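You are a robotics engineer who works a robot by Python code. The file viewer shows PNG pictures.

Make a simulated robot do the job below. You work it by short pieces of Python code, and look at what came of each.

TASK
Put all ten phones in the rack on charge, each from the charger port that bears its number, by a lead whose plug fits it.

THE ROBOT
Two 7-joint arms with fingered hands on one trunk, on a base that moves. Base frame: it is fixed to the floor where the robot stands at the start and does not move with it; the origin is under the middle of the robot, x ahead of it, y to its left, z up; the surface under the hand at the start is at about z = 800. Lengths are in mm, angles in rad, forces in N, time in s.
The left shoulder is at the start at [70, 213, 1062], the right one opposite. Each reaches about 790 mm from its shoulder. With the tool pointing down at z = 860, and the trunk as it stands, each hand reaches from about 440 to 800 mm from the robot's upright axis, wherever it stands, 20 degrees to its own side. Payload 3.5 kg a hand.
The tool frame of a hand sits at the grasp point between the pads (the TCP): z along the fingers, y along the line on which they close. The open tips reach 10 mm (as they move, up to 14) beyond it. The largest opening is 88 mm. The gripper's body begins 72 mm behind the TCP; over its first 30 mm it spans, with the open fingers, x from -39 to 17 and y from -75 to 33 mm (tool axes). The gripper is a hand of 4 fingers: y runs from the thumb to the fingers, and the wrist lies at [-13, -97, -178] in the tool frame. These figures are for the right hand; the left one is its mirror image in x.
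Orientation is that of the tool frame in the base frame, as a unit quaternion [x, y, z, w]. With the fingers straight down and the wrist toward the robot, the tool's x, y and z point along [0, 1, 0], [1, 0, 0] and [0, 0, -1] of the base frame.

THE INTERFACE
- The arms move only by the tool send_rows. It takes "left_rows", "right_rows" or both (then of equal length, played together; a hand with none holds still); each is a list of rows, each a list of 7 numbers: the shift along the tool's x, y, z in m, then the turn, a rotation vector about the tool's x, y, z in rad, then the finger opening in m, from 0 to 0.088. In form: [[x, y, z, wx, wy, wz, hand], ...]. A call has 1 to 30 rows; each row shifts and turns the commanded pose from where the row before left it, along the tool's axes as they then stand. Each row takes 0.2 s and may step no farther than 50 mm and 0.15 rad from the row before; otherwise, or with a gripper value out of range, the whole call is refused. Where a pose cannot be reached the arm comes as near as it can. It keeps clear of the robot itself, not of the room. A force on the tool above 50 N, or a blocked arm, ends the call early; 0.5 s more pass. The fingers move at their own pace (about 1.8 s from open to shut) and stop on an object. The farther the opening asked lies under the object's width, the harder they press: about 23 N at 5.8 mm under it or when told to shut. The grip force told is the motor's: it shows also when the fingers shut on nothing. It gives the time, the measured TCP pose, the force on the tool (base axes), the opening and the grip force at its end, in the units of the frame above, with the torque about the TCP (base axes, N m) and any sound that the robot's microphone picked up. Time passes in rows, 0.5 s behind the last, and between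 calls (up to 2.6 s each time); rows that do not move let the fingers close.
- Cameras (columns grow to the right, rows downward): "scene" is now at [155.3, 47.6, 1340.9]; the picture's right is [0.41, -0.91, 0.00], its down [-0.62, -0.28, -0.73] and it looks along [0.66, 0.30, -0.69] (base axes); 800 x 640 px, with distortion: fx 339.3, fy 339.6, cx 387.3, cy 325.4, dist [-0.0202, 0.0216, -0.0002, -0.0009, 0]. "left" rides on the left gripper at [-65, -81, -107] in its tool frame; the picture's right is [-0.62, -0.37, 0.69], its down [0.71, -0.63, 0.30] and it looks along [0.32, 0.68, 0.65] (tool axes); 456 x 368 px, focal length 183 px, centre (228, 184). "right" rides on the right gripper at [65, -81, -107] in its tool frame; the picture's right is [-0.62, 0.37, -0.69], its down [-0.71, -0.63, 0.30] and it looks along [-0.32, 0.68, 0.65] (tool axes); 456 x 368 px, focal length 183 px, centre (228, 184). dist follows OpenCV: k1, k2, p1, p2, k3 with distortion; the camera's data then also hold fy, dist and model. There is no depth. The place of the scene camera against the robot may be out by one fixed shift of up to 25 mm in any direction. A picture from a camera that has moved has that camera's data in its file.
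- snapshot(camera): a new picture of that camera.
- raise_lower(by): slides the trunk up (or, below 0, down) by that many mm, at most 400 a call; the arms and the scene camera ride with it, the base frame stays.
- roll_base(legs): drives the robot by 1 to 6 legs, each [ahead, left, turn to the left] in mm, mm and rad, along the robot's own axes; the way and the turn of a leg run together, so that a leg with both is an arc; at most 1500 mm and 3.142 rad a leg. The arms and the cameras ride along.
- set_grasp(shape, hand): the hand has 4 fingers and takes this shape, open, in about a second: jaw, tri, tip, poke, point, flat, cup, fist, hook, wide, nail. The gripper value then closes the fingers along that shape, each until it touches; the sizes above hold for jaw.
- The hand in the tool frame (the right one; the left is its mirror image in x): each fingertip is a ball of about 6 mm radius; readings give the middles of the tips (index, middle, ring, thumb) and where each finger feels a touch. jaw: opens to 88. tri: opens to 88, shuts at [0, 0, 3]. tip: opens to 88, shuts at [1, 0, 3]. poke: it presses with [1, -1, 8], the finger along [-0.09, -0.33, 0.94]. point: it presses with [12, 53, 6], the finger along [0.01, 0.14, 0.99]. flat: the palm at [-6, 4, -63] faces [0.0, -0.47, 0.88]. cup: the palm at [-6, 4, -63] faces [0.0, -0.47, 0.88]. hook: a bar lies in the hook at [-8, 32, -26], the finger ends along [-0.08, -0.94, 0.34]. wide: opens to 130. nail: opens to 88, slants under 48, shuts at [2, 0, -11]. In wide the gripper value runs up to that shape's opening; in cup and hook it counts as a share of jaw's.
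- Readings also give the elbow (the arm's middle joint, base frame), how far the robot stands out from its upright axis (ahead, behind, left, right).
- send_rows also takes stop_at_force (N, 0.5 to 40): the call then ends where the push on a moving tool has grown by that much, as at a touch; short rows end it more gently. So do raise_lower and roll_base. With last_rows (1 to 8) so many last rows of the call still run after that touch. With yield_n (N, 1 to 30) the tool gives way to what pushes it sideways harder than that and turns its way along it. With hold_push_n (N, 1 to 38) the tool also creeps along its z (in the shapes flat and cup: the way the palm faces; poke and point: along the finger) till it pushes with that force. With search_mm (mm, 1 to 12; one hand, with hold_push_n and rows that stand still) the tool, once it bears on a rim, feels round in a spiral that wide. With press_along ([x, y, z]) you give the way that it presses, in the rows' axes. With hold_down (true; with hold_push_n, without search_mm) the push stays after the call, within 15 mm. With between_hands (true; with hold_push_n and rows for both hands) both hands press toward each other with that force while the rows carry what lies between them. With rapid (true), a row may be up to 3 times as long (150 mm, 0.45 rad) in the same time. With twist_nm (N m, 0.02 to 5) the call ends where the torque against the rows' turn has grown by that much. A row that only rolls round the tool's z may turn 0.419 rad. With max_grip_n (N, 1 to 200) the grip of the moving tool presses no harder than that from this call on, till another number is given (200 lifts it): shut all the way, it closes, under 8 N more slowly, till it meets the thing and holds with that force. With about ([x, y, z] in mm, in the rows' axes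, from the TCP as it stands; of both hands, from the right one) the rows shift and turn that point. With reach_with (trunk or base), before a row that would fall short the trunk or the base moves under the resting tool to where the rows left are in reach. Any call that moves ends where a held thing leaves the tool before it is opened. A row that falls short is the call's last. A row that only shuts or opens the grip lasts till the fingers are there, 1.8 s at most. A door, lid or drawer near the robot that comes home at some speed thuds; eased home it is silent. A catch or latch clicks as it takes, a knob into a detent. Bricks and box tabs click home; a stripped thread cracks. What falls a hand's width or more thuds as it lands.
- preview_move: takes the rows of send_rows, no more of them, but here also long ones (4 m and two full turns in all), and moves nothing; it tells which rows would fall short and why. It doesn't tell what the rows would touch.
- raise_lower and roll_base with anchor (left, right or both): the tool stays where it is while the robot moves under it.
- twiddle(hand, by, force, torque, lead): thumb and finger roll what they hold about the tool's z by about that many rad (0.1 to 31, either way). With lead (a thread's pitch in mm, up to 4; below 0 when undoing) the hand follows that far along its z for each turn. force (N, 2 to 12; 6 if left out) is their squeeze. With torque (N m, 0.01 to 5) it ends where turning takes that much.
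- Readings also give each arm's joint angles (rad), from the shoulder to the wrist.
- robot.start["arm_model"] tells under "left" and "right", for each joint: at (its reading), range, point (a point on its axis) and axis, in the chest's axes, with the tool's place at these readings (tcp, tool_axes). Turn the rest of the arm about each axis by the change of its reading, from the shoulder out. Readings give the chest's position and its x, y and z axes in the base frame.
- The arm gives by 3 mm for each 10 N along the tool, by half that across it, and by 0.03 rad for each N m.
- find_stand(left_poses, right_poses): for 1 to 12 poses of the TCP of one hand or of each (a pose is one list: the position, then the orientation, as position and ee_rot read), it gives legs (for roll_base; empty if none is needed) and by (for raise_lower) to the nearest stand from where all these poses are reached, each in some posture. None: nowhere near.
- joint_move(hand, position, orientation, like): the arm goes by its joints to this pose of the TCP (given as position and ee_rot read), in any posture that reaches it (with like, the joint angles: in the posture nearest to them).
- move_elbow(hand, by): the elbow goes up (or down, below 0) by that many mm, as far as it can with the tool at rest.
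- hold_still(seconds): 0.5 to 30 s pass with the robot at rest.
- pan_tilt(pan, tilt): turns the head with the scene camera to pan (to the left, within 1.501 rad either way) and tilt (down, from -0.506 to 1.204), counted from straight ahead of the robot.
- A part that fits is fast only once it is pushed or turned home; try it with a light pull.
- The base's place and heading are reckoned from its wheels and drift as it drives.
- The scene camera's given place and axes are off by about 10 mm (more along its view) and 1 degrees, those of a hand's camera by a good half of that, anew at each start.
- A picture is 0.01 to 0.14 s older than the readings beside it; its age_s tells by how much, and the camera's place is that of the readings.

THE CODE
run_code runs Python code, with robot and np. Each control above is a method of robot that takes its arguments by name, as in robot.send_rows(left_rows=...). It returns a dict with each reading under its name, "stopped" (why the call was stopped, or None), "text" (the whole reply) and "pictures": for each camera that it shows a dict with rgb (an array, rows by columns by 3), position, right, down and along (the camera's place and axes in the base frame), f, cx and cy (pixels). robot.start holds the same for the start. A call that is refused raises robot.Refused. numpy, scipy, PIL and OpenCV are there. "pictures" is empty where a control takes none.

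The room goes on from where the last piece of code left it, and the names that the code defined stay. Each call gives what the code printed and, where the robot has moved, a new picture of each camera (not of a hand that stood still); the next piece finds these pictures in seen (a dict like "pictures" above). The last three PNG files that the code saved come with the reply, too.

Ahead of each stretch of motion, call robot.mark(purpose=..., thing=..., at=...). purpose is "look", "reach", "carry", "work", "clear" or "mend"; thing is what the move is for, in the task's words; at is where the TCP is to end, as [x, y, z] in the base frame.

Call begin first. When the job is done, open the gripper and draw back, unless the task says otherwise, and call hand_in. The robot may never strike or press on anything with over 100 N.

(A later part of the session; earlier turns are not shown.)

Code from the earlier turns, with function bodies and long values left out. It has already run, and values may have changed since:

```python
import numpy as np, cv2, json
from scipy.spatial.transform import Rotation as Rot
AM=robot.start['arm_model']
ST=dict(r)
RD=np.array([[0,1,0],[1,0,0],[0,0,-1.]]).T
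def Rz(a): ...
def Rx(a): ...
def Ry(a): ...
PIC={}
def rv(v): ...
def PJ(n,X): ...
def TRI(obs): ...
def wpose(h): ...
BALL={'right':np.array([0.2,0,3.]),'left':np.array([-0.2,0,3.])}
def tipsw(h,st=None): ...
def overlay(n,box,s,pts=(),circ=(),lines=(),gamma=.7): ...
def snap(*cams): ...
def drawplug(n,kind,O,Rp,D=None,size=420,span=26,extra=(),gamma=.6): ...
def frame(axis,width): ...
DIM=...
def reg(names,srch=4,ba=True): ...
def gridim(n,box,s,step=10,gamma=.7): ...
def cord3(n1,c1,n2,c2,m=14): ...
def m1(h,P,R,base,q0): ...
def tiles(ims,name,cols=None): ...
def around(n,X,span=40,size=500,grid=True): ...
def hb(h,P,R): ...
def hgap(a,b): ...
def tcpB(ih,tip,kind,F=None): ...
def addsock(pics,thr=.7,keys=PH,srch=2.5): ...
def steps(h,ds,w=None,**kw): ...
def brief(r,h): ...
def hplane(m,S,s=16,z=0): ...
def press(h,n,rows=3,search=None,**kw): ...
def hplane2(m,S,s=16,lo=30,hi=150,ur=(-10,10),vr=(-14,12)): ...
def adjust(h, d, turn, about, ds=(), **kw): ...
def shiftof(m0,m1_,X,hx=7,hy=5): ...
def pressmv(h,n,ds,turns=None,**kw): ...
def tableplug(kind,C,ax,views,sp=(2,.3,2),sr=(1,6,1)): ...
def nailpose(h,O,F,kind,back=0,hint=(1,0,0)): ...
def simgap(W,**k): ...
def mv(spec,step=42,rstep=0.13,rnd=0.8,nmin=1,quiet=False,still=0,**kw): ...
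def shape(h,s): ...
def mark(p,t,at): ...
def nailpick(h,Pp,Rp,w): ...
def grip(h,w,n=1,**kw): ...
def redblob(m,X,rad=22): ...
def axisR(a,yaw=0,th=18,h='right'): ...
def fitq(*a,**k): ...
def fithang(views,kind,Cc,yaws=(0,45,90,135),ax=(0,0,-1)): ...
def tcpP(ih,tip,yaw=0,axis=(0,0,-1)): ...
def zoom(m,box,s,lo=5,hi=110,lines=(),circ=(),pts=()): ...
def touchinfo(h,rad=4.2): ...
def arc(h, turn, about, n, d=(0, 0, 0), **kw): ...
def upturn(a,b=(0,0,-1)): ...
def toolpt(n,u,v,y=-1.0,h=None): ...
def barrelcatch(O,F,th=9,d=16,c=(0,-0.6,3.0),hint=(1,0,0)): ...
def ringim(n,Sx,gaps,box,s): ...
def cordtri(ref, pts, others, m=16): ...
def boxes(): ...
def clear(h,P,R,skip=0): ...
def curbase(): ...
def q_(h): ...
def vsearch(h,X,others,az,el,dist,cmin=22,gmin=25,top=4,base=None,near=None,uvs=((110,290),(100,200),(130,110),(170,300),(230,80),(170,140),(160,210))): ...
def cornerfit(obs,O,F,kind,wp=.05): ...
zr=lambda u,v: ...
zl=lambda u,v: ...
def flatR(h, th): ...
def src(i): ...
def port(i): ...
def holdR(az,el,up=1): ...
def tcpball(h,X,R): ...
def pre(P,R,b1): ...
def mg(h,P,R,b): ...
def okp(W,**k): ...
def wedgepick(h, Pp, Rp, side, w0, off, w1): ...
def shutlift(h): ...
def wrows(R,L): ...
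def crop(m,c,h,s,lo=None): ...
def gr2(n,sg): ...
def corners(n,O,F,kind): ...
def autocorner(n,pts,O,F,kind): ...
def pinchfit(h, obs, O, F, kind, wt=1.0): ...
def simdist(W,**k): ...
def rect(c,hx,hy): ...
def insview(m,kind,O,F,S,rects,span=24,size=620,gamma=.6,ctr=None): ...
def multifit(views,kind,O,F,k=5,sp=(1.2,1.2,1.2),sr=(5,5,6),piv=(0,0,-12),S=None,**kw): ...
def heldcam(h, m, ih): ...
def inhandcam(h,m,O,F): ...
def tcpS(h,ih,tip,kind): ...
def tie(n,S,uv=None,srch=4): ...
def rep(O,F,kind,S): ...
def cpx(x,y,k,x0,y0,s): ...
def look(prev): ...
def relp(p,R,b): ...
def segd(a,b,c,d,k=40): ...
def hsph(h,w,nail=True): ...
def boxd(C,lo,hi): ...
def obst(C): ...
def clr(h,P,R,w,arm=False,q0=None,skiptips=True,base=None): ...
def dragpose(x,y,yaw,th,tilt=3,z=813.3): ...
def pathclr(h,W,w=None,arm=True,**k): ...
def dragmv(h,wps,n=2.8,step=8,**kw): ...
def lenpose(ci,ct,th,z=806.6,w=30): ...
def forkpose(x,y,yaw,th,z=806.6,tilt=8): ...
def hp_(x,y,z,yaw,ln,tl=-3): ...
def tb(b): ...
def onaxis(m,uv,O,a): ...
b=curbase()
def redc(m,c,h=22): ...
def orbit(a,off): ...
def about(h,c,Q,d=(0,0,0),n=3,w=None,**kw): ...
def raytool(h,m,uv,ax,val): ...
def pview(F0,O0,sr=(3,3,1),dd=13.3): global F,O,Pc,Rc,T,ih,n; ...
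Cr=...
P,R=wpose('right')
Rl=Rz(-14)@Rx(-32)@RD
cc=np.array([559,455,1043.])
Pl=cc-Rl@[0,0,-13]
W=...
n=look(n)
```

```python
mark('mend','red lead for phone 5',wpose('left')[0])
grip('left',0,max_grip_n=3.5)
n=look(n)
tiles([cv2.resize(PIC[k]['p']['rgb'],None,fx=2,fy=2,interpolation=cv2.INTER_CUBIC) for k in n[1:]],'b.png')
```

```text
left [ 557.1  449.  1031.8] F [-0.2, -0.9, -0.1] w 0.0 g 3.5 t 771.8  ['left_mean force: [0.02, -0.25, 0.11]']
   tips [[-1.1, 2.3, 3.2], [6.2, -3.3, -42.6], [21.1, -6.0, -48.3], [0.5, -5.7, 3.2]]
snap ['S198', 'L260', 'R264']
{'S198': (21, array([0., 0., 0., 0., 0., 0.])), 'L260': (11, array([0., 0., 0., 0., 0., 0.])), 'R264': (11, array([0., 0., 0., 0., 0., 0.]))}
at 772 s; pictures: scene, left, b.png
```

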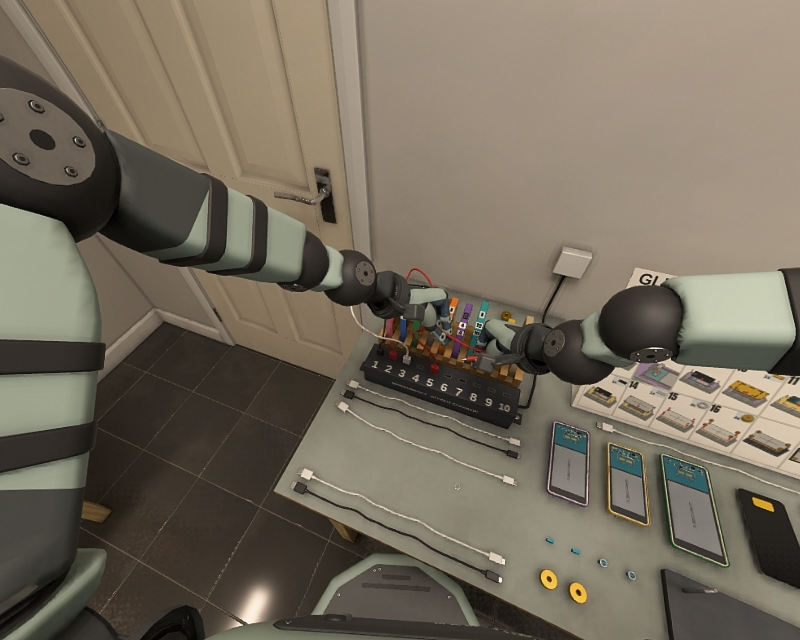

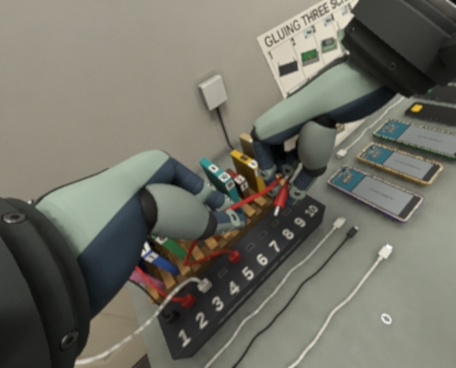

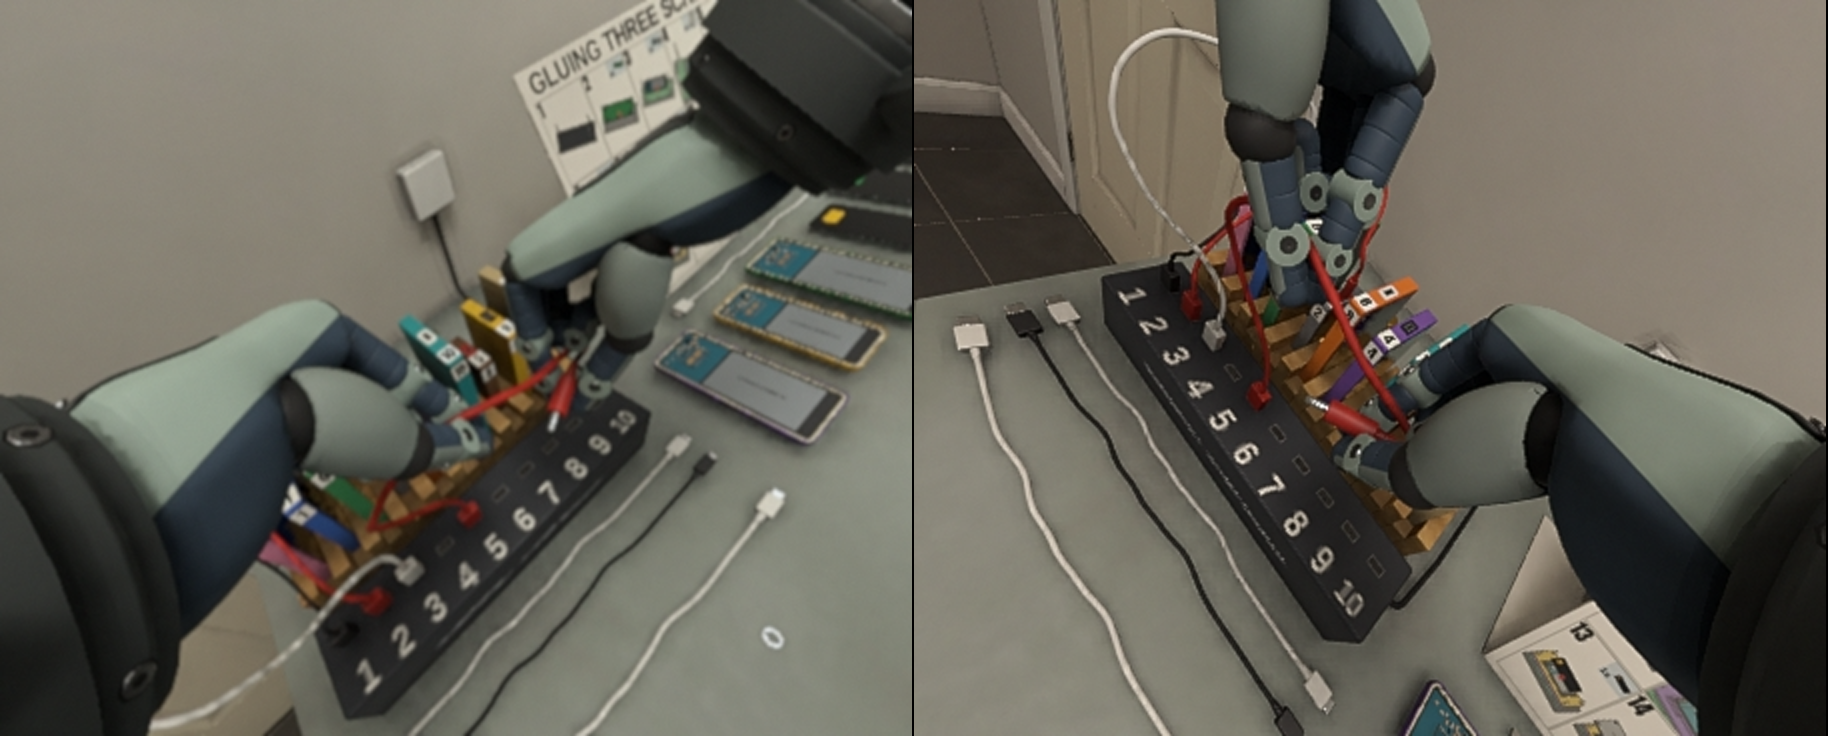

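```python
Pl,Rl=wpose('left');Pr,Rr=wpose('right')
mark('mend','red lead for phone 5',[535,345,1000])
W={'right':[(Pr+[0,0,2],Rr,45),(Pr+[-3,-12,16],Rr,48),(np.array([535,345,1005.]),Rz(8)@RD@Ry(12),44)],'left':[(Pl,Rl,0),(Pl+[-4,0,4],Rl,0),(np.array([538,447,1054.]),Rl,0)]}
print(okp(W))
grip('right',45)
W={'right':[(Pr+[-3,-12,16],Rr,48),(np.array([535,345,1005.]),Rz(8)@RD@Ry(12),44)],'left':[(Pl+[-4,0,4],Rl,0),(np.array([538,447,1054.]),Rl,0)]}
mv(W,step=18,still=3)
n=look(n)
tiles([cv2.resize(PIC[k]['p']['rgb'],None,fx=2,fy=2,interpolation=cv2.INTER_CUBIC) for k in n[1:]],'b.png')
```

```text
True
right [ 555.   392.2 1000.6] F [-0.5, -0.3, -1.1] w 44.0 g 0.0 t 773.1  ['right_mean force: [0.17, 0.05, 0.09]']
   tips [[0.6, 28.3, 2.6], [-7.4, -3.6, -39.0], [-20.5, -6.0, -46.1], [-0.1, -28.8, 2.2]]
right [ 534.7  345.1 1005.2] F [-0.5, 0.2, 0.1] w 44.8 g 0.1 t 774.8  ['right_mean force: [-0.02, -0.18, 0.63]']
   err [-0.9  0.2  0.5] [-0.4 -0.1 -0.1] q [2.3, 0.6, 0.9, 2.5, 1.1, 0.5, 0.4]
left [ 538.4  447.1 1053.8] F [0.4, -0.7, 0.1] w 0.0 g 3.9 t 774.8  ['left_mean force: [0.11, 0.29, 0.12]']
   err [ 1.1  0.4 -0.7] [0.1 0.1 0. ] q [2.4, 0.1, 0.4, 1.9, -0.3, -0.1, -0.1]
snap ['S199', 'L261', 'R265']
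{'S199': (21, array([0., 0., 0., 0., 0., 0.])), 'L261': (10, array([0., 0., 0., 0., 0., 0.])), 'R265': (11, array([0., 0., 0., 0., 0., 0.]))}
at 775 s; pictures: scene, right, left, b.png
```

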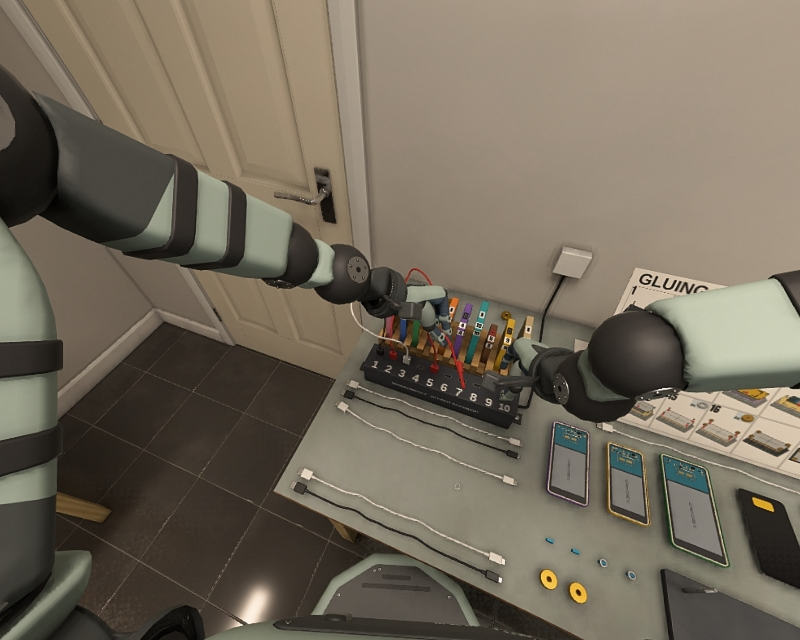

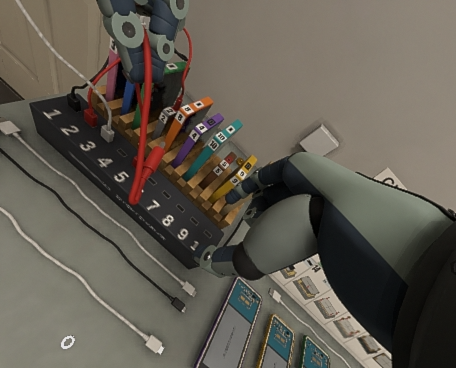

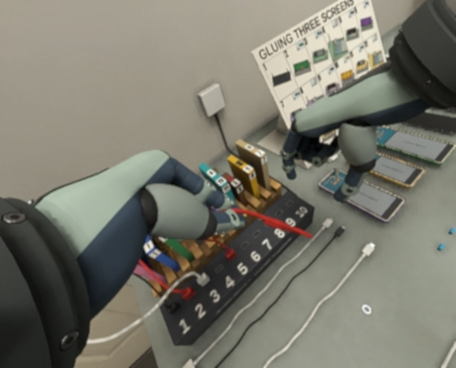

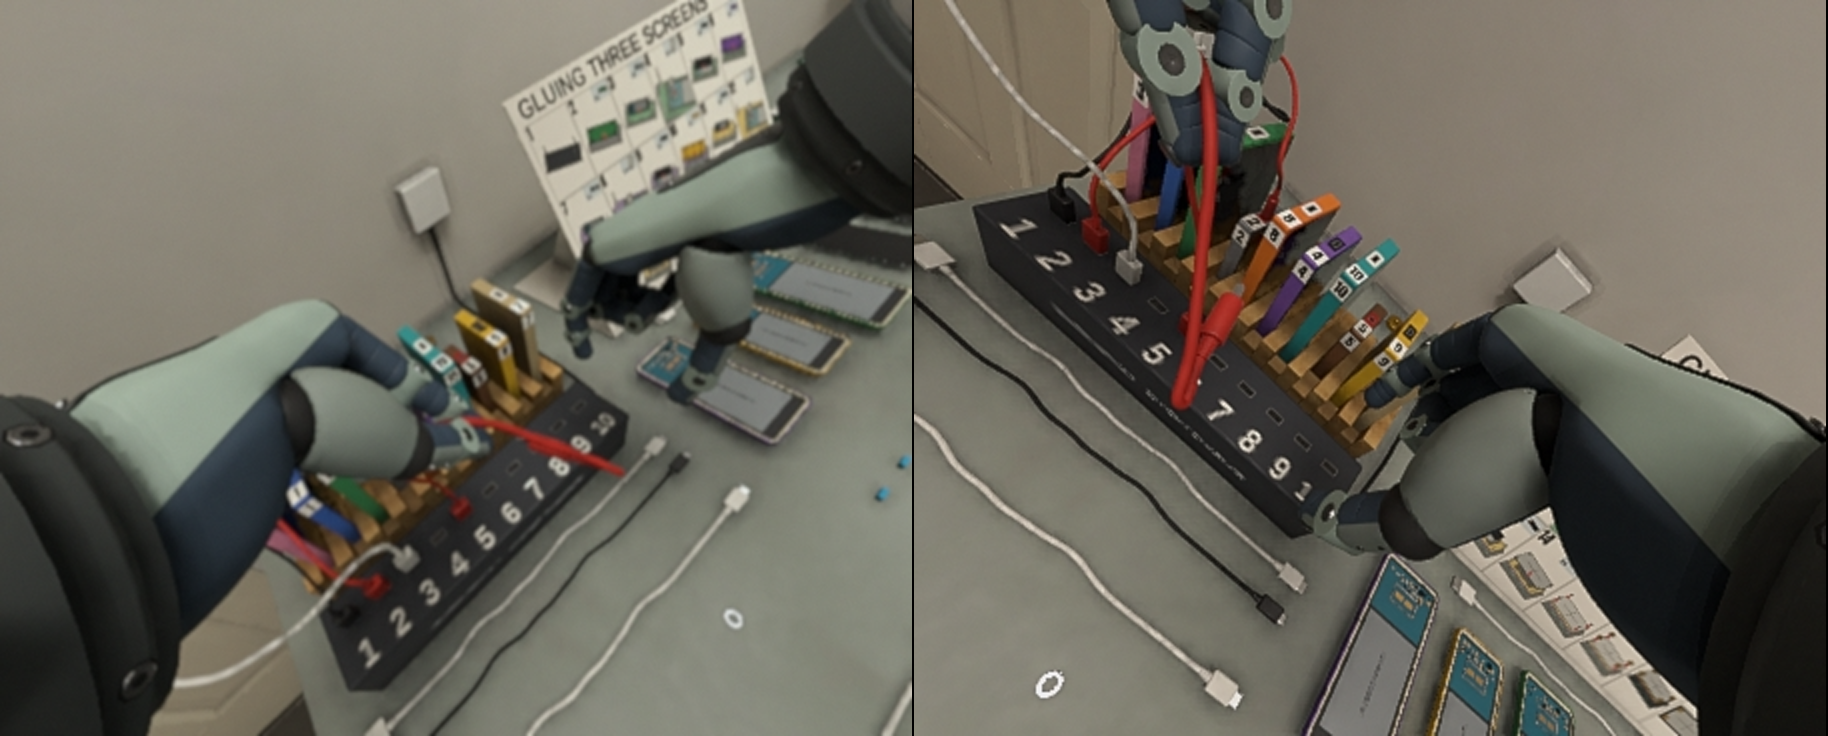

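```python
n=look(n)
tiles([gridim(n[0],(410,310,500,410),7,10),gridim(n[1],(200,170,340,270),5,10),gridim(n[2],(90,60,210,220),4.4,10)],'b.png')
```

```text
snap ['S200', 'L262', 'R266']
{'S200': (21, array([0., 0., 0., 0., 0., 0.])), 'L262': (10, array([0., 0., 0., 0., 0., 0.])), 'R266': (11, array([0., 0., 0., 0., 0., 0.]))}
at 775 s; pictures: b.png
```

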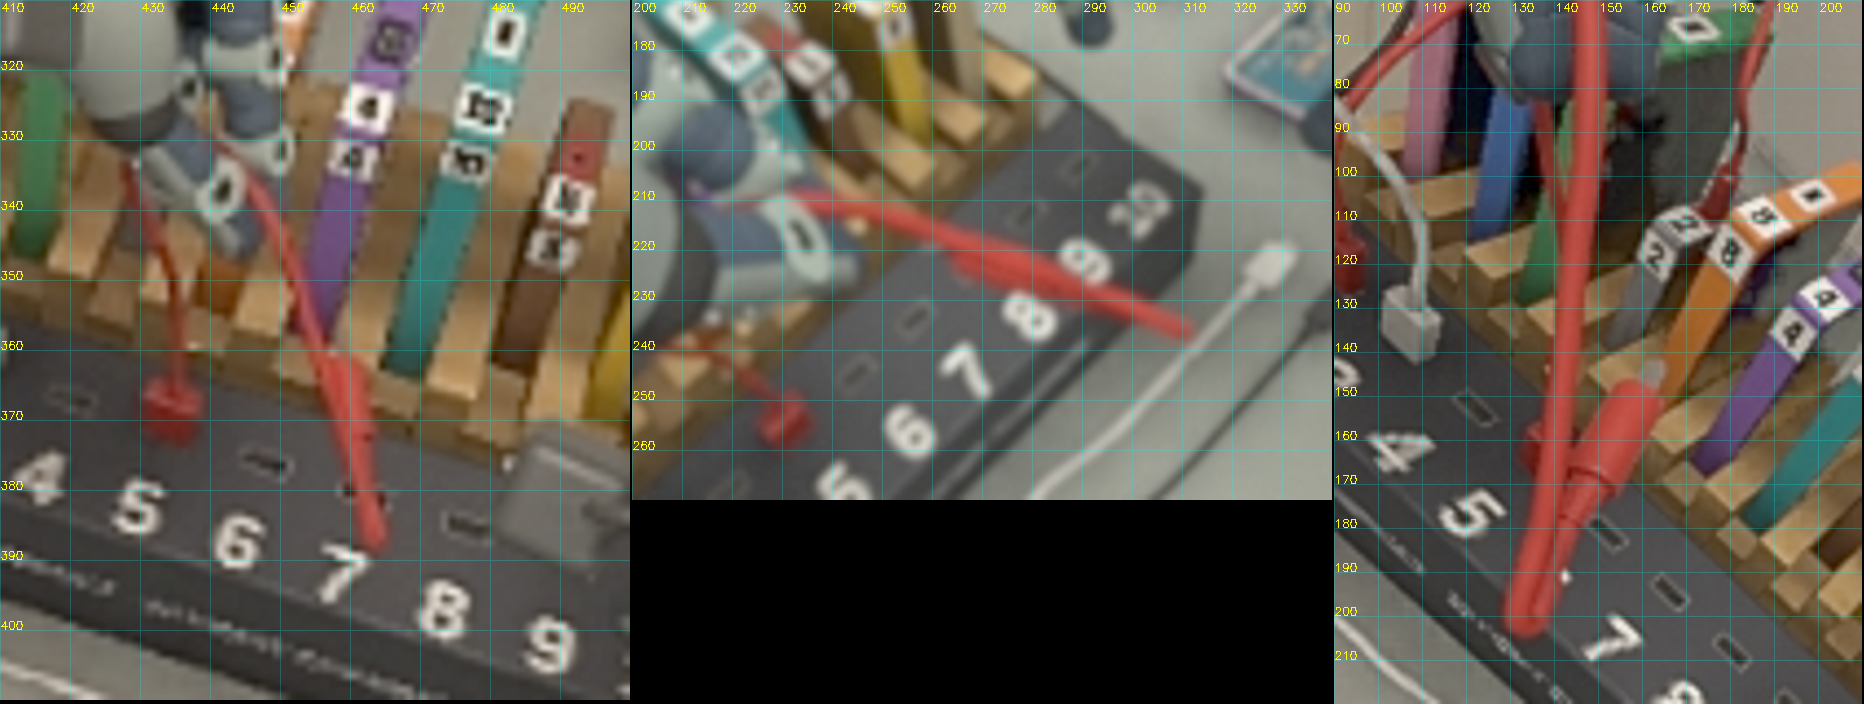

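```python
K=TRI({n[0]:(464,387.5),n[1]:(311,236),n[2]:(133.5,201)})
print('kink',K,[PJ(k,K).round(1) for k in n])
Bt=TRI({n[0]:(458.5,361.5),n[1]:(264,223),n[2]:(159.5,150)});print('body front',Bt,[PJ(k,Bt).round(1) for k in n])
Bb=TRI({n[0]:(461,372),n[2]:(148,169)});print('body top',Bb,[PJ(k,Bb).round(1) for k in n],np.linalg.norm(Bt-Bb))
C1=TRI({n[0]:(444,333),n[1]:(230,210),n[2]:(147,55)});print('ring',C1,[PJ(k,C1).round(1) for k in n])
print(tipsw('left'),np.linalg.norm(C1-K),np.linalg.norm(K-Bt))
tiles([overlay(n[0],(440,340,480,395),14,gamma=1),overlay(n[1],(245,200,320,245),9,gamma=1),overlay(n[2],(120,130,175,210),9,gamma=1)],'b.png')
```

```text
kink [ 497.37  398.69 1004.75] [array([463.8, 387.7]), array([310.7, 235.1]), array([133. , 201.1])]
body front [ 539.69  419.32 1004.01] [array([458.1, 362.1]), array([263.4, 221.2]), array([158.4, 150.1])]
body top [ 519.32  409.81 1008.9 ] [array([460.9, 372.5]), array([284.2, 225.7]), array([148.7, 168.1])] 23.003012874448384
ring [ 540.72  449.02 1059.8 ] [array([444.8, 335.1]), array([227.5, 210.9]), array([149.4,  52.1])]
[[ 541.25  443.39 1052.92]
 [ 542.35  475.93 1089.32]
 [ 543.65  492.16 1086.21]
 [ 532.45  447.37 1050.92]] 86.27353045166414 47.09018480745483
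at 775 s; pictures: b.png
```

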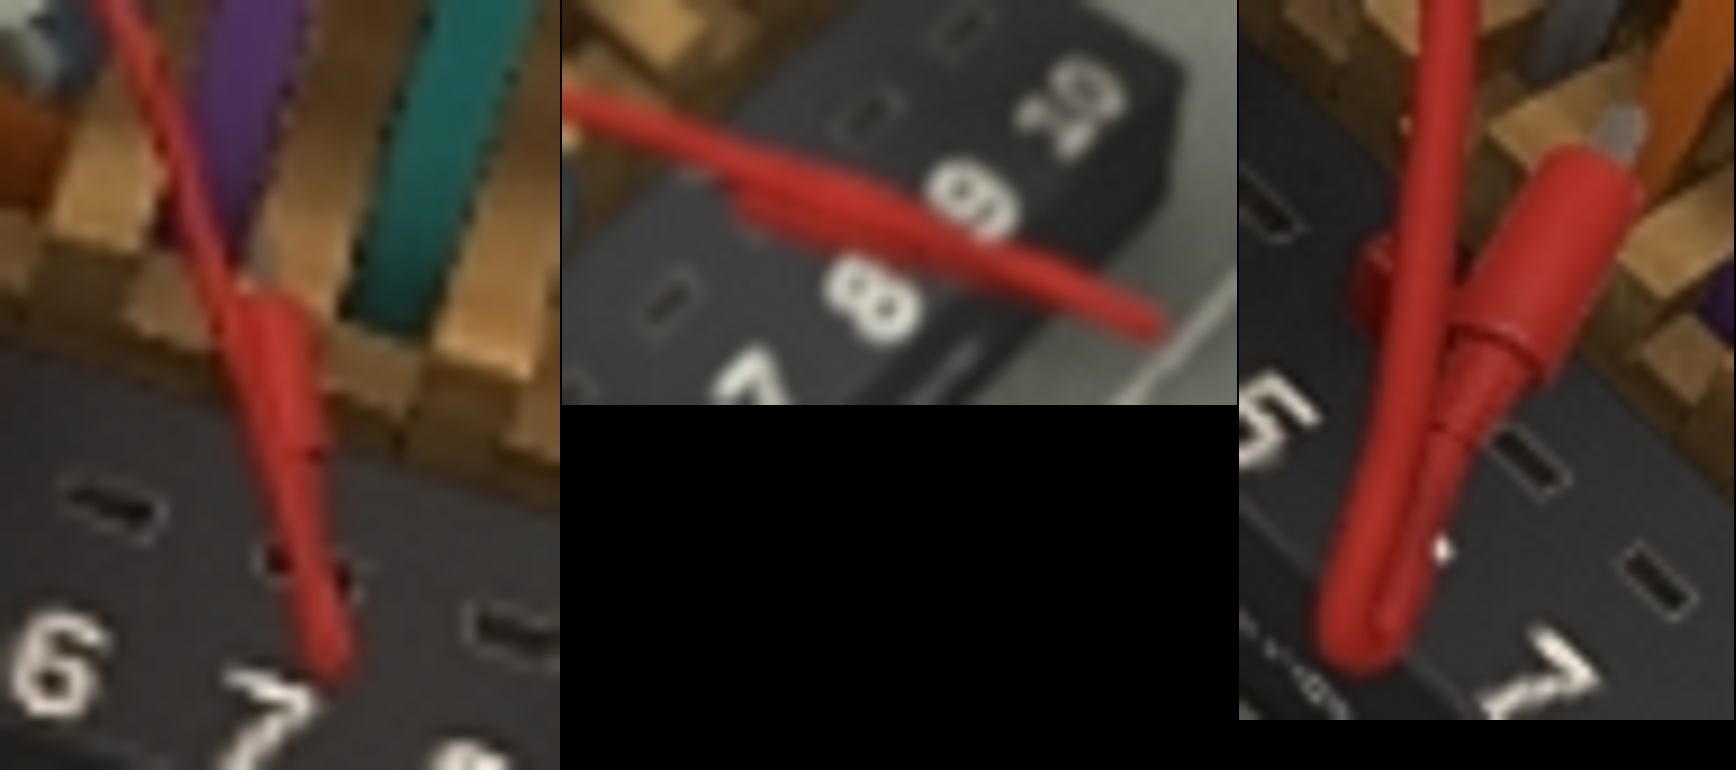

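```python
print(BALL,DIM['P'])
a=Bt-Bb;a/=np.linalg.norm(a)
O,F=multifit([n[0],n[2],n[1]],'P',Bt,frame(a,[0,0,1]),k=6,sp=(2,2,2),sr=(8,8,1),piv=(0,0,-10))
print(O,F[:,2])
tiles([drawplug(k,'P',O,F,size=400,span=30) for k in n],'a.png')
```

```text
{'right': array([0.2, 0. , 3. ]), 'left': array([-0.2,  0. ,  3. ])} {'L': 19.6, 'W': 8.2, 'T': 8.2, 'l': 9.3, 'w': 3.5, 't': 3.5}
154.9 tip [ 547.9  422.1 1004.6] tilt [52.2 22.9] yaw -17.3
154.9 tip [ 547.9  422.  1004.3] tilt [52.2 22.6] yaw 9.0
154.0 tip [ 547.8  422.  1004.3] tilt [52.1 22.6] yaw 30.6
153.4 tip [ 547.9  422.1 1004.2] tilt [52.1 22.6] yaw 24.5
[ 539.41  418.38 1005.52] [ 0.91  0.4  -0.1 ]
at 775 s; pictures: a.png
```

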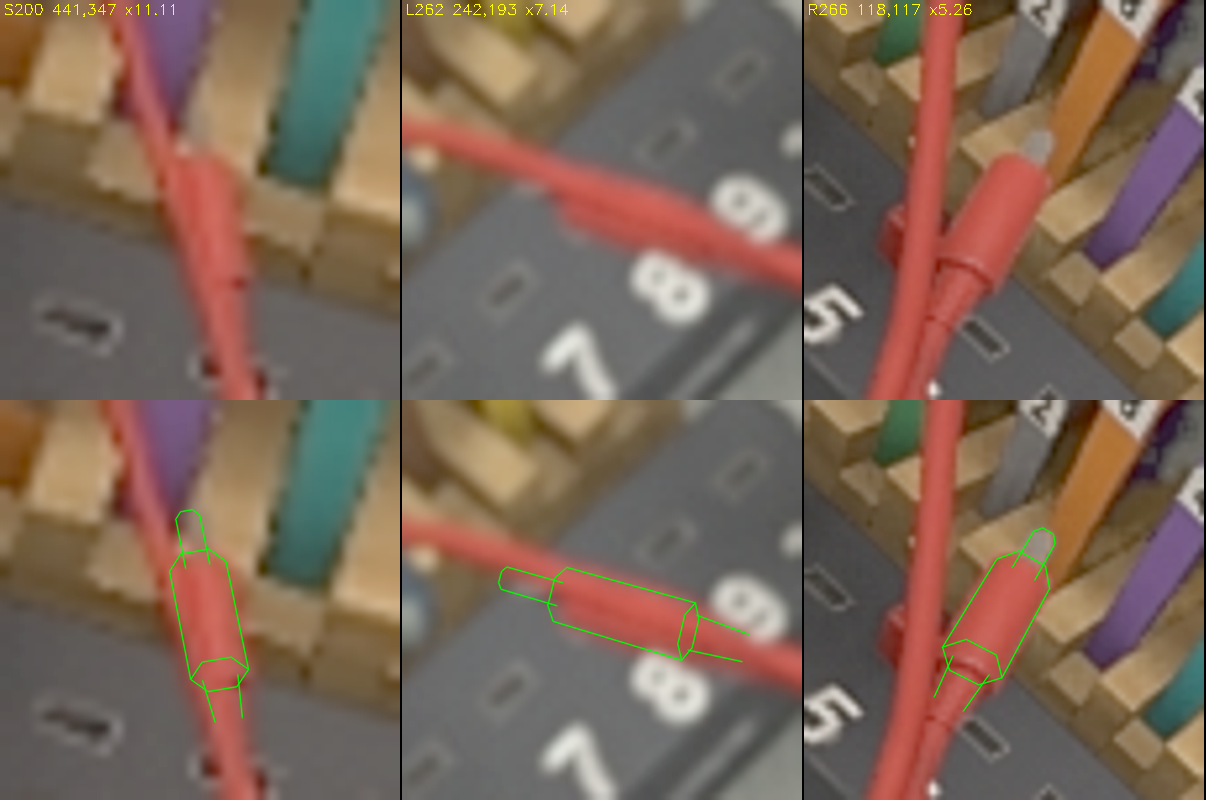

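```python
C=cord3(n[2],[(131.5,197),(135.5,182),(139,168),(141.5,150),(143.5,130),(146,105),(147.8,80),(148,55)],n[0],[(463.5,386),(460.5,376),(457,366),(453.5,355),(450.5,345),(447,337.5),(443,333)],9)
print(C.round(1))
a=F[:,2];top=O-19.6*a
e=C[3,:3]-top;e-=a*(e@a);print('perp dist',np.linalg.norm(e),e/np.linalg.norm(e));e/=np.linalg.norm(e)
for c in C[:,:3]: v=c-top;print(round(v@a,1),round(np.linalg.norm(v-a*(v@a)),1),end=' | ')
b=curbase();print()
for ro in range(-180,180,20):
    hint=rv(np.radians(ro)*a)@np.array([0,0,1.])
    P,R=barrelcatch(O,F,9,20.6,(1,-.6,3),hint)
    et=R.T@e
    print(ro,'cord dir tool az %d'%np.degrees(np.arctan2(et[1],et[0])),'mg',mg('right',P,R,b),'m1',m1('right',P,R,b,q_('right')),'gap',round(hgap(('left',*wpose('left')),('right',P,R))),'wrist',(P+R@[-13,-97,-178]).round(0),clr('right',P,R,30)[:2])
```

```text
[[ 495.8  399.8 1011.8    0.2    0. ]
 [ 503.2  405.6 1016.4    0.1   10.5]
 [ 510.7  412.  1020.9    0.1   21.3]
 [ 516.2  418.3 1027.8    0.    32.1]
 [ 520.4  423.8 1035.6    0.    42.6]
 [ 523.9  428.7 1043.6    0.    52.5]
 [ 526.6  432.9 1051.5    0.    61.9]
 [ 528.8  437.  1058.6    0.    70.5]
 [ 531.4  441.7 1064.5    0.    78.4]]
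perp dist 21.984418506408343 [-0.08  0.42  0.9 ]
-28.2 1.5 | -19.6 7.4 | -10.7 13.6 | -3.9 22.0 | 1.3 31.0 | 5.7 40.0 | 9.0 48.7 | 11.9 56.7 | 15.5 63.8 | 
-180 cord dir tool az -114 mg 0.08 m1 0.0 gap 39 wrist [ 352.  382. 1122.] (99, {})
-160 cord dir tool az -134 mg 0.01 m1 0.01 gap 38 wrist [ 367.  350. 1130.] (99, {})
-140 cord dir tool az -154 mg -1 m1 -11.0 gap 38 wrist [ 381.  317. 1126.] (99, {})
-120 cord dir tool az -174 mg -1 m1 -16.0 gap 38 wrist [ 393.  286. 1110.] (99, {})
-100 cord dir tool az 165 mg -1 m1 -7.0 gap 37 wrist [ 401.  262. 1084.] (99, {})
-80 cord dir tool az 144 mg 0.04 m1 -5.0 gap 35 wrist [ 403.  247. 1051.] (99, {})
-60 cord dir tool az 124 mg 0.13 m1 -19.0 gap 35 wrist [ 401.  243. 1014.] (99, {})
-40 cord dir tool az 105 mg 0.12 m1 -31.0 gap 36 wrist [393. 251. 979.] (99, {})
-20 cord dir tool az 85 mg 0.0 m1 -43.0 gap 35 wrist [382. 270. 950.] (99, {})
0 cord dir tool az 65 mg 0.05 m1 -51.0 gap 39 wrist [368. 297. 930.] (98, {})
20 cord dir tool az 45 mg 0.28 m1 -57.0 gap 40 wrist [353. 329. 922.] (90, {})
40 cord dir tool az 25 mg 0.31 m1 -60.0 gap 40 wrist [338. 363. 926.] (94, {})
60 cord dir tool az 5 mg 0.28 m1 -60.0 gap 40 wrist [327. 393. 942.] (99, {})
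80 cord dir tool az -14 mg 0.21 m1 -57.0 gap 40 wrist [319. 417. 968.] (99, {})
100 cord dir tool az -35 mg 0.08 m1 -50.0 gap 40 wrist [ 316.  432. 1001.] (99, {})
120 cord dir tool az -55 mg -1 m1 -40.0 gap 40 wrist [ 319.  436. 1038.] (99, {})
140 cord dir tool az -74 mg -1 m1 -28.0 gap 40 wrist [ 326.  428. 1072.] (99, {})
160 cord dir tool az -94 mg -1 m1 -15.0 gap 39 wrist [ 338.  409. 1102.] (99, {})
at 775 s; pictures: none, as the robot has not moved
```

```python
Pl,Rl=wpose('left');a0=F[:,2].copy();e0=e.copy();top0=top.copy()
def kcatch(top,a,e,caz=-25,th=7,h=1.0,c=(1,-.6,3)):
    # cord exit at tool azimuth caz
    x=rv(np.radians(-caz)*a)@e;y=np.cross(a,x);R=np.stack([x,y,a],1)@Ry(th);return top-h*a-R@np.array(c),R
for dz in(25,40,55,70):
  for ring in([585,402,1056.],):
    Q=Rz(dz);tp=np.array(ring)+Q@(top0-Pl);RlN=Rz(dz*.5)@Rl
    o=[]
    for caz in(0,-25,-45):
        P,R=kcatch(tp,Q@a0,Q@e0,caz);o.append((caz,m1('right',P,R,b,q_('right')),mg('right',P,R,b),round(hgap(('left',np.array(ring),RlN),('right',P,R))),clr('right',P,R,30)[0]))
    print(dz,tp.round(0),'left',m1('left',np.array(ring),RlN,b,q_('left')),o)
print(np.round(AM['right']['range'],2).tolist(),q_('right'))
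```

```text
25 [ 585.  362. 1010.] left 0.69 [(0, -24.0, 0.31, 40, 71), (-25, -6.0, 0.25, 40, 63), (-45, 0.13, 0.15, 40, 58)]
40 [ 596.  363. 1010.] left 0.66 [(0, -20.0, 0.37, 40, 49), (-25, 0.03, 0.28, 40, 48), (-45, 0.15, 0.17, 40, 38)]
55 [ 605.  367. 1010.] left 0.61 [(0, 0.48, 0.48, 40, 30), (-25, 0.38, 0.38, 40, 29), (-45, 0.26, 0.26, 40, 25)]
70 [ 614.  374. 1010.] left 0.53 [(0, 0.59, 0.59, 40, 19), (-25, 0.55, 0.55, 40, 6), (-45, 0.42, 0.43, 40, 11)]
[[-1.15, 2.97], [-0.4, 2.57], [-2.57, 2.57], [0.03, 2.51], [-1.47, 1.47], [-2.01, 2.01], [-3.0, 3.0]] [2.29 0.62 0.87 2.48 1.05 0.49 0.42]
at 775 s; pictures: none, as the robot has not moved
```

```python
ring=np.array([588,400,1060.]);RlN=Rz(30)@Rl;Q=Rz(57);tp=ring+Q@(top0-Pl)
P,R=kcatch(tp,Q@a0,Q@e0,-25);Pp=P+R@[-14,0,-72]
Pr,Rr=wpose('right')
Rm=Rot.from_matrix([Rr,R]).mean().as_matrix()
W={'left':[(np.array([556,418,1057.]),Rz(15)@Rl,0),(ring,RlN,0)],'right':[(np.array([558,300,1010.]),Rm,40),(Pp,R,34)]}
print(Pp,okp(W,step=15));simgap(W,step=15);pathclr('right',{'right':W['right']},step=15);print(m1('right',Pp,R,b,q_('right')))
```

```text
[597.87 291.22 997.37] True
gaps [60, 69, 80, 92, 100, 102, 102, 102, 102, 102, 102, 102]
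['93', '88', '85', '82', '80', '77', '73', '67', '61', '56', '52', '49']
0.41
at 775 s; pictures: scene
```

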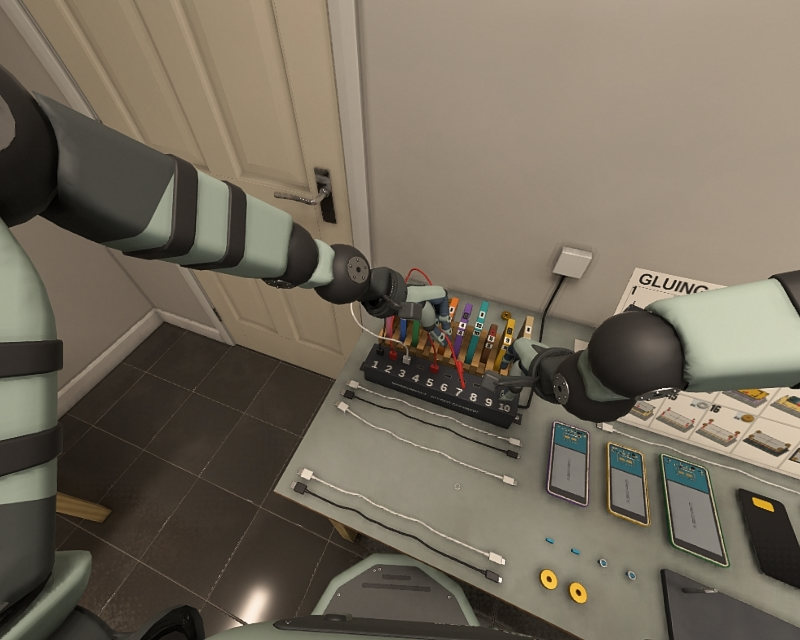

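```python
mark('mend','red lead for phone 5',Pp)
mv(W,step=15,still=4)
n=look(n)
tiles([around(k,tp,70,600) for k in n],'b.png')
```

```text
left [ 587.6  400.2 1060. ] F [0.2, -0.5, 0.1] w 0.0 g 3.2 t 778.1  ['left_mean force: [0.1, 0.04, -0.33]']
   err [-1.   0.5 -0.1] [-0.3  0.1  0.3] q [2.5, -0.2, 0.6, 1.9, 0.1, 0.2, 0.6]
right [598.  291.2 998.2] F [0.1, -0.4, 0.1] w 33.0 g 0.1 t 778.1  ['right_mean force: [-0.17, -0.22, 0.04]']
   err [0.2 0.1 2.1] [ 0.2 -0.1 -0.1] q [1.3, 1.2, 0.6, 2.1, -1.2, 0.1, -0.5]
snap ['S201', 'L263', 'R267']
{'S201': (22, array([0., 0., 0., 0., 0., 0.])), 'L263': (12, array([0., 0., 0., 0., 0., 0.])), 'R267': (10, array([0., 0., 0., 0., 0., 0.]))}
at 778 s; pictures: scene, right, left, b.png
```

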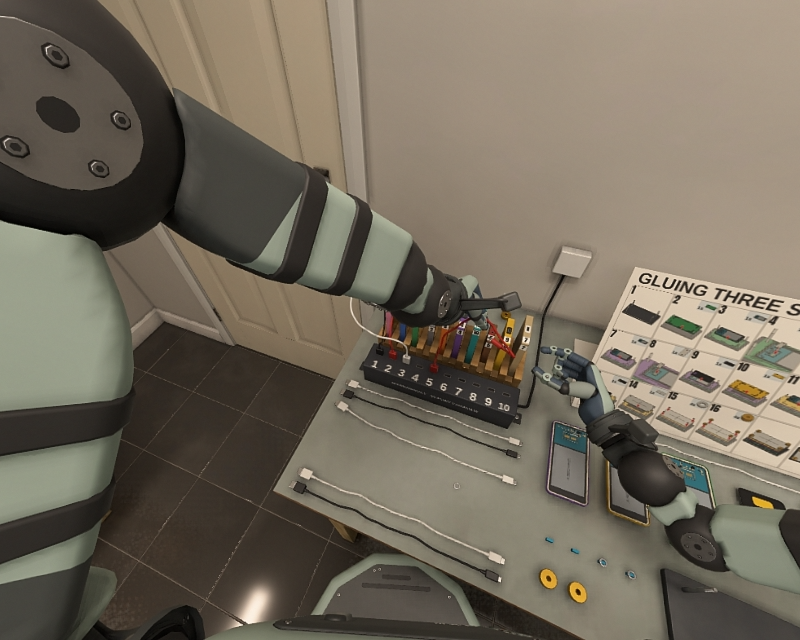

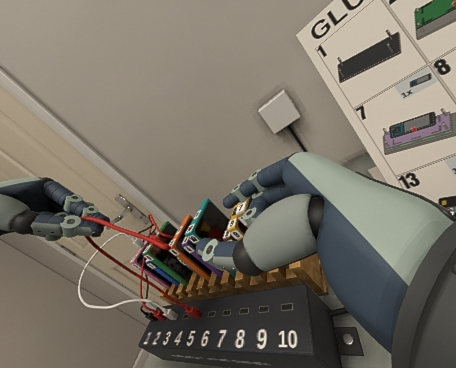

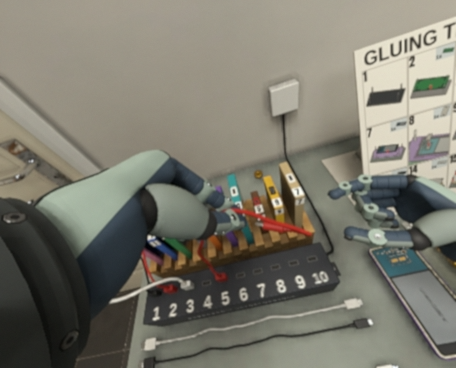

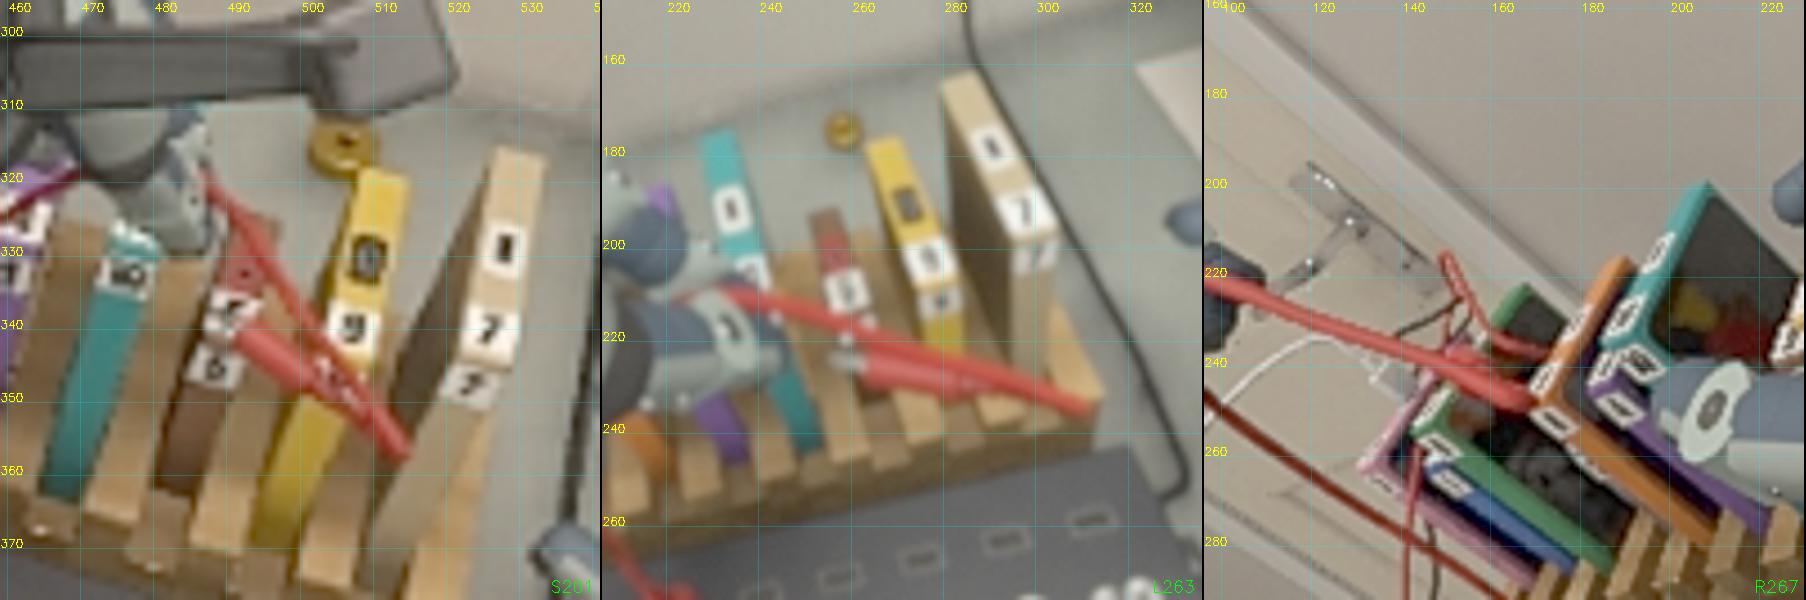

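```python
K=TRI({n[0]:(514,357),n[1]:(311,234.5),n[2]:(168,248)});print('kink',K,[PJ(k,K).round(1) for k in n])
Bt=TRI({n[0]:(492,340.5),n[1]:(264,226)});print('front',Bt,[PJ(k,Bt).round(1) for k in n])
Bb=TRI({n[0]:(502,347.5),n[1]:(282,229.5)});print('top',Bb,[PJ(k,Bb).round(1) for k in n],np.linalg.norm(Bt-Bb))
a=Bt-K;a/=np.linalg.norm(a)
O,F=multifit([n[0],n[1],n[2]],'P',Bt,frame(a,[0,0,1]),k=6,sp=(2,2,2),sr=(8,8,1),piv=(0,0,-10))
print(O,F[:,2],a)
tiles([drawplug(k,'P',O,F,size=400,span=30) for k in n],'a.png')
```

```text
kink [ 578.49  336.85 1008.63] [array([514. , 357.7]), array([310.4, 234.1]), array([167.8, 247.3])]
front [ 595.46  377.39 1013.28] [array([491.9, 340.5]), array([264.1, 226. ]), array([150.7, 239.9])]
top [ 587.61  360.22 1012.95] [array([501.3, 347.4]), array([283.1, 229.1]), array([155.4, 242.2])] 18.886133222349777
144.9 tip [ 598.3  385.6 1018.1] tilt [17.6 49.5] yaw -43.9
143.5 tip [ 598.3  385.6 1018.1] tilt [17.7 49.6] yaw -28.6
133.1 tip [ 599.2  386.3 1015.8] tilt [21.  51.9] yaw 44.9
131.3 tip [ 599.5  385.7 1015.3] tilt [21.9 52.5] yaw -43.1
[ 595.42  377.53 1014.41] [0.31 0.86 0.4 ] [0.38 0.92 0.11]
at 778 s; pictures: a.png
```

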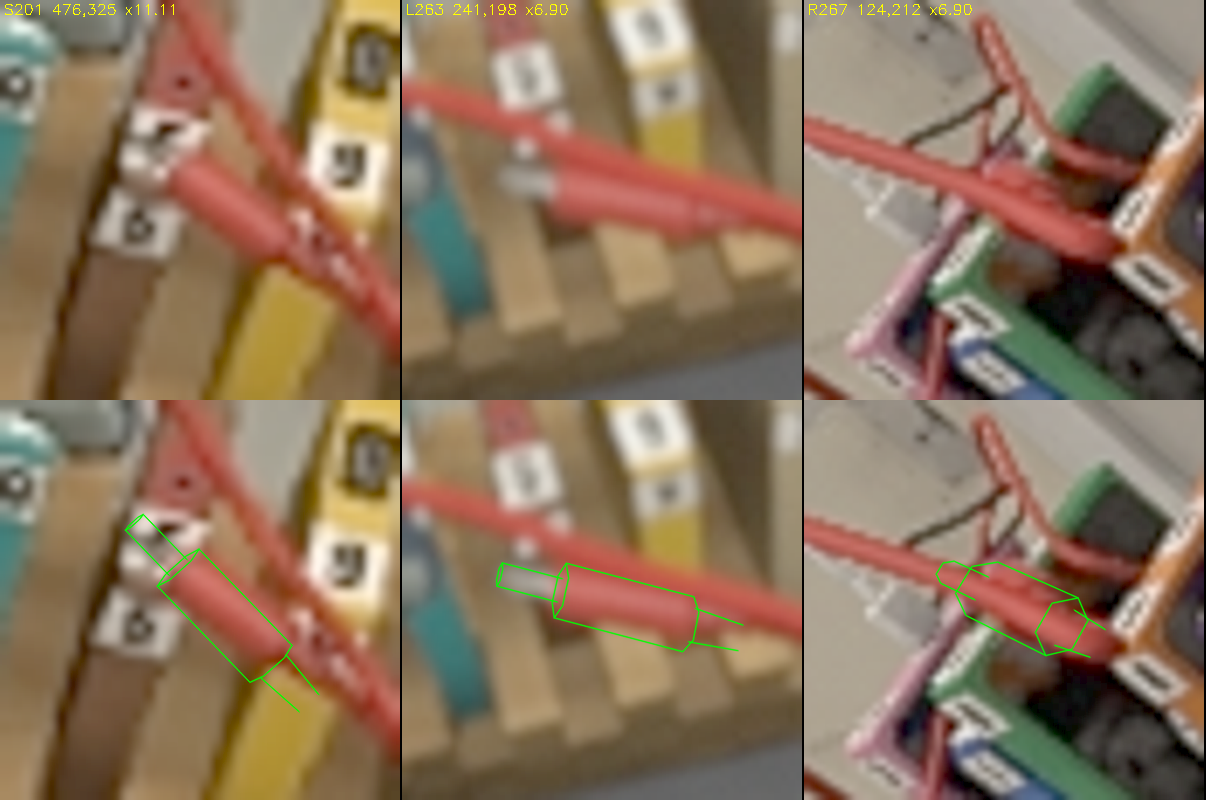

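```python
a=np.array([.42,.907,0.0]);a/=np.linalg.norm(a);top=Bt-19.6*a
Cm=TRI({n[0]:(497,333.5),n[1]:(262,217),n[2]:(128,232)});print(Cm,[PJ(k,Cm).round(1) for k in n])
e=Cm-top;e-=a*(e@a);print(np.linalg.norm(e));e/=np.linalg.norm(e);print(e)
for caz in(10,0,-10,-25):
    P,R=kcatch(top,a,e,caz);print(caz,P.round(1),m1('right',P,R,b,q_('right')),mg('right',P,R,b),round(hgap(('left',*wpose('left')),('right',P,R))),clr('right',P,R,30)[:2],np.degrees(Rot.from_matrix(R@wpose('right')[1].T).as_rotvec()).round(0))
P,R=kcatch(top,a,e,-5);Pp=P+R@[-14,0,-24]
W={'right':[(P+R@[-16,0,-55],R,34),(Pp,R,32)]};print(okp(W,step=12))
```

```text
[ 590.45  376.18 1037.27] [array([495.4, 334. ]), array([263.7, 218.5]), array([128.6, 228.4])]
24.322950342083473
[-0.15  0.07  0.99]
10 [ 586.5  355.7 1012.2] 0.35 0.35 41 (55, {}) [ -0. -21. -14.]
0 [ 586.3  355.8 1012. ] 0.35 0.35 42 (57, {}) [  3. -11. -15.]
-10 [ 586.1  355.9 1011.9] 0.31 0.31 42 (52, {}) [  6.  -1. -15.]
-25 [ 585.8  356.  1011.8] 0.21 0.21 42 (44, {}) [ 10.  13. -16.]
True
at 778 s; pictures: scene
```

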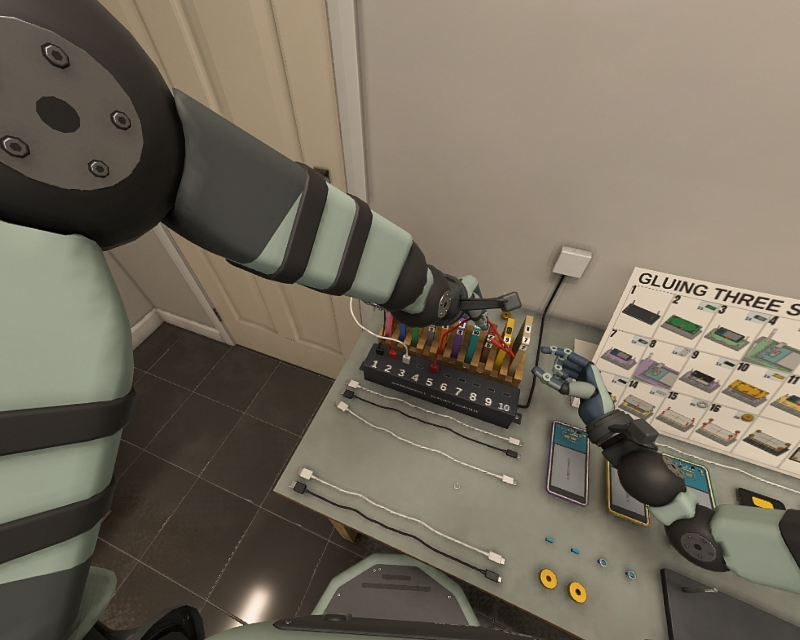

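```python
mark('mend','red lead for phone 5',P)
mv(W,step=14,still=2)
n=look(n)
tiles([around(k,top,40,600) for k in n],'b.png')
```

```text
right [578.2 334.6 994.9] F [0.3, -0.6, 0.6] w 31.8 g 0.0 t 779.8  ['right_mean force: [-0.06, -0.31, -0.33]']
   err [-0.  -1.9 -1. ] [-0.1  0.3  0.2] q [0.5, 1.0, 1.4, 2.1, -1.4, 0.2, -1.1]
snap ['S202', 'L264', 'R268']
{'S202': (20, array([0., 0., 0., 0., 0., 0.])), 'L264': (10, array([0., 0., 0., 0., 0., 0.])), 'R268': (4, array([0., 0., 0., 0., 0., 0.]))}
at 780 s; pictures: scene, right, b.png
```

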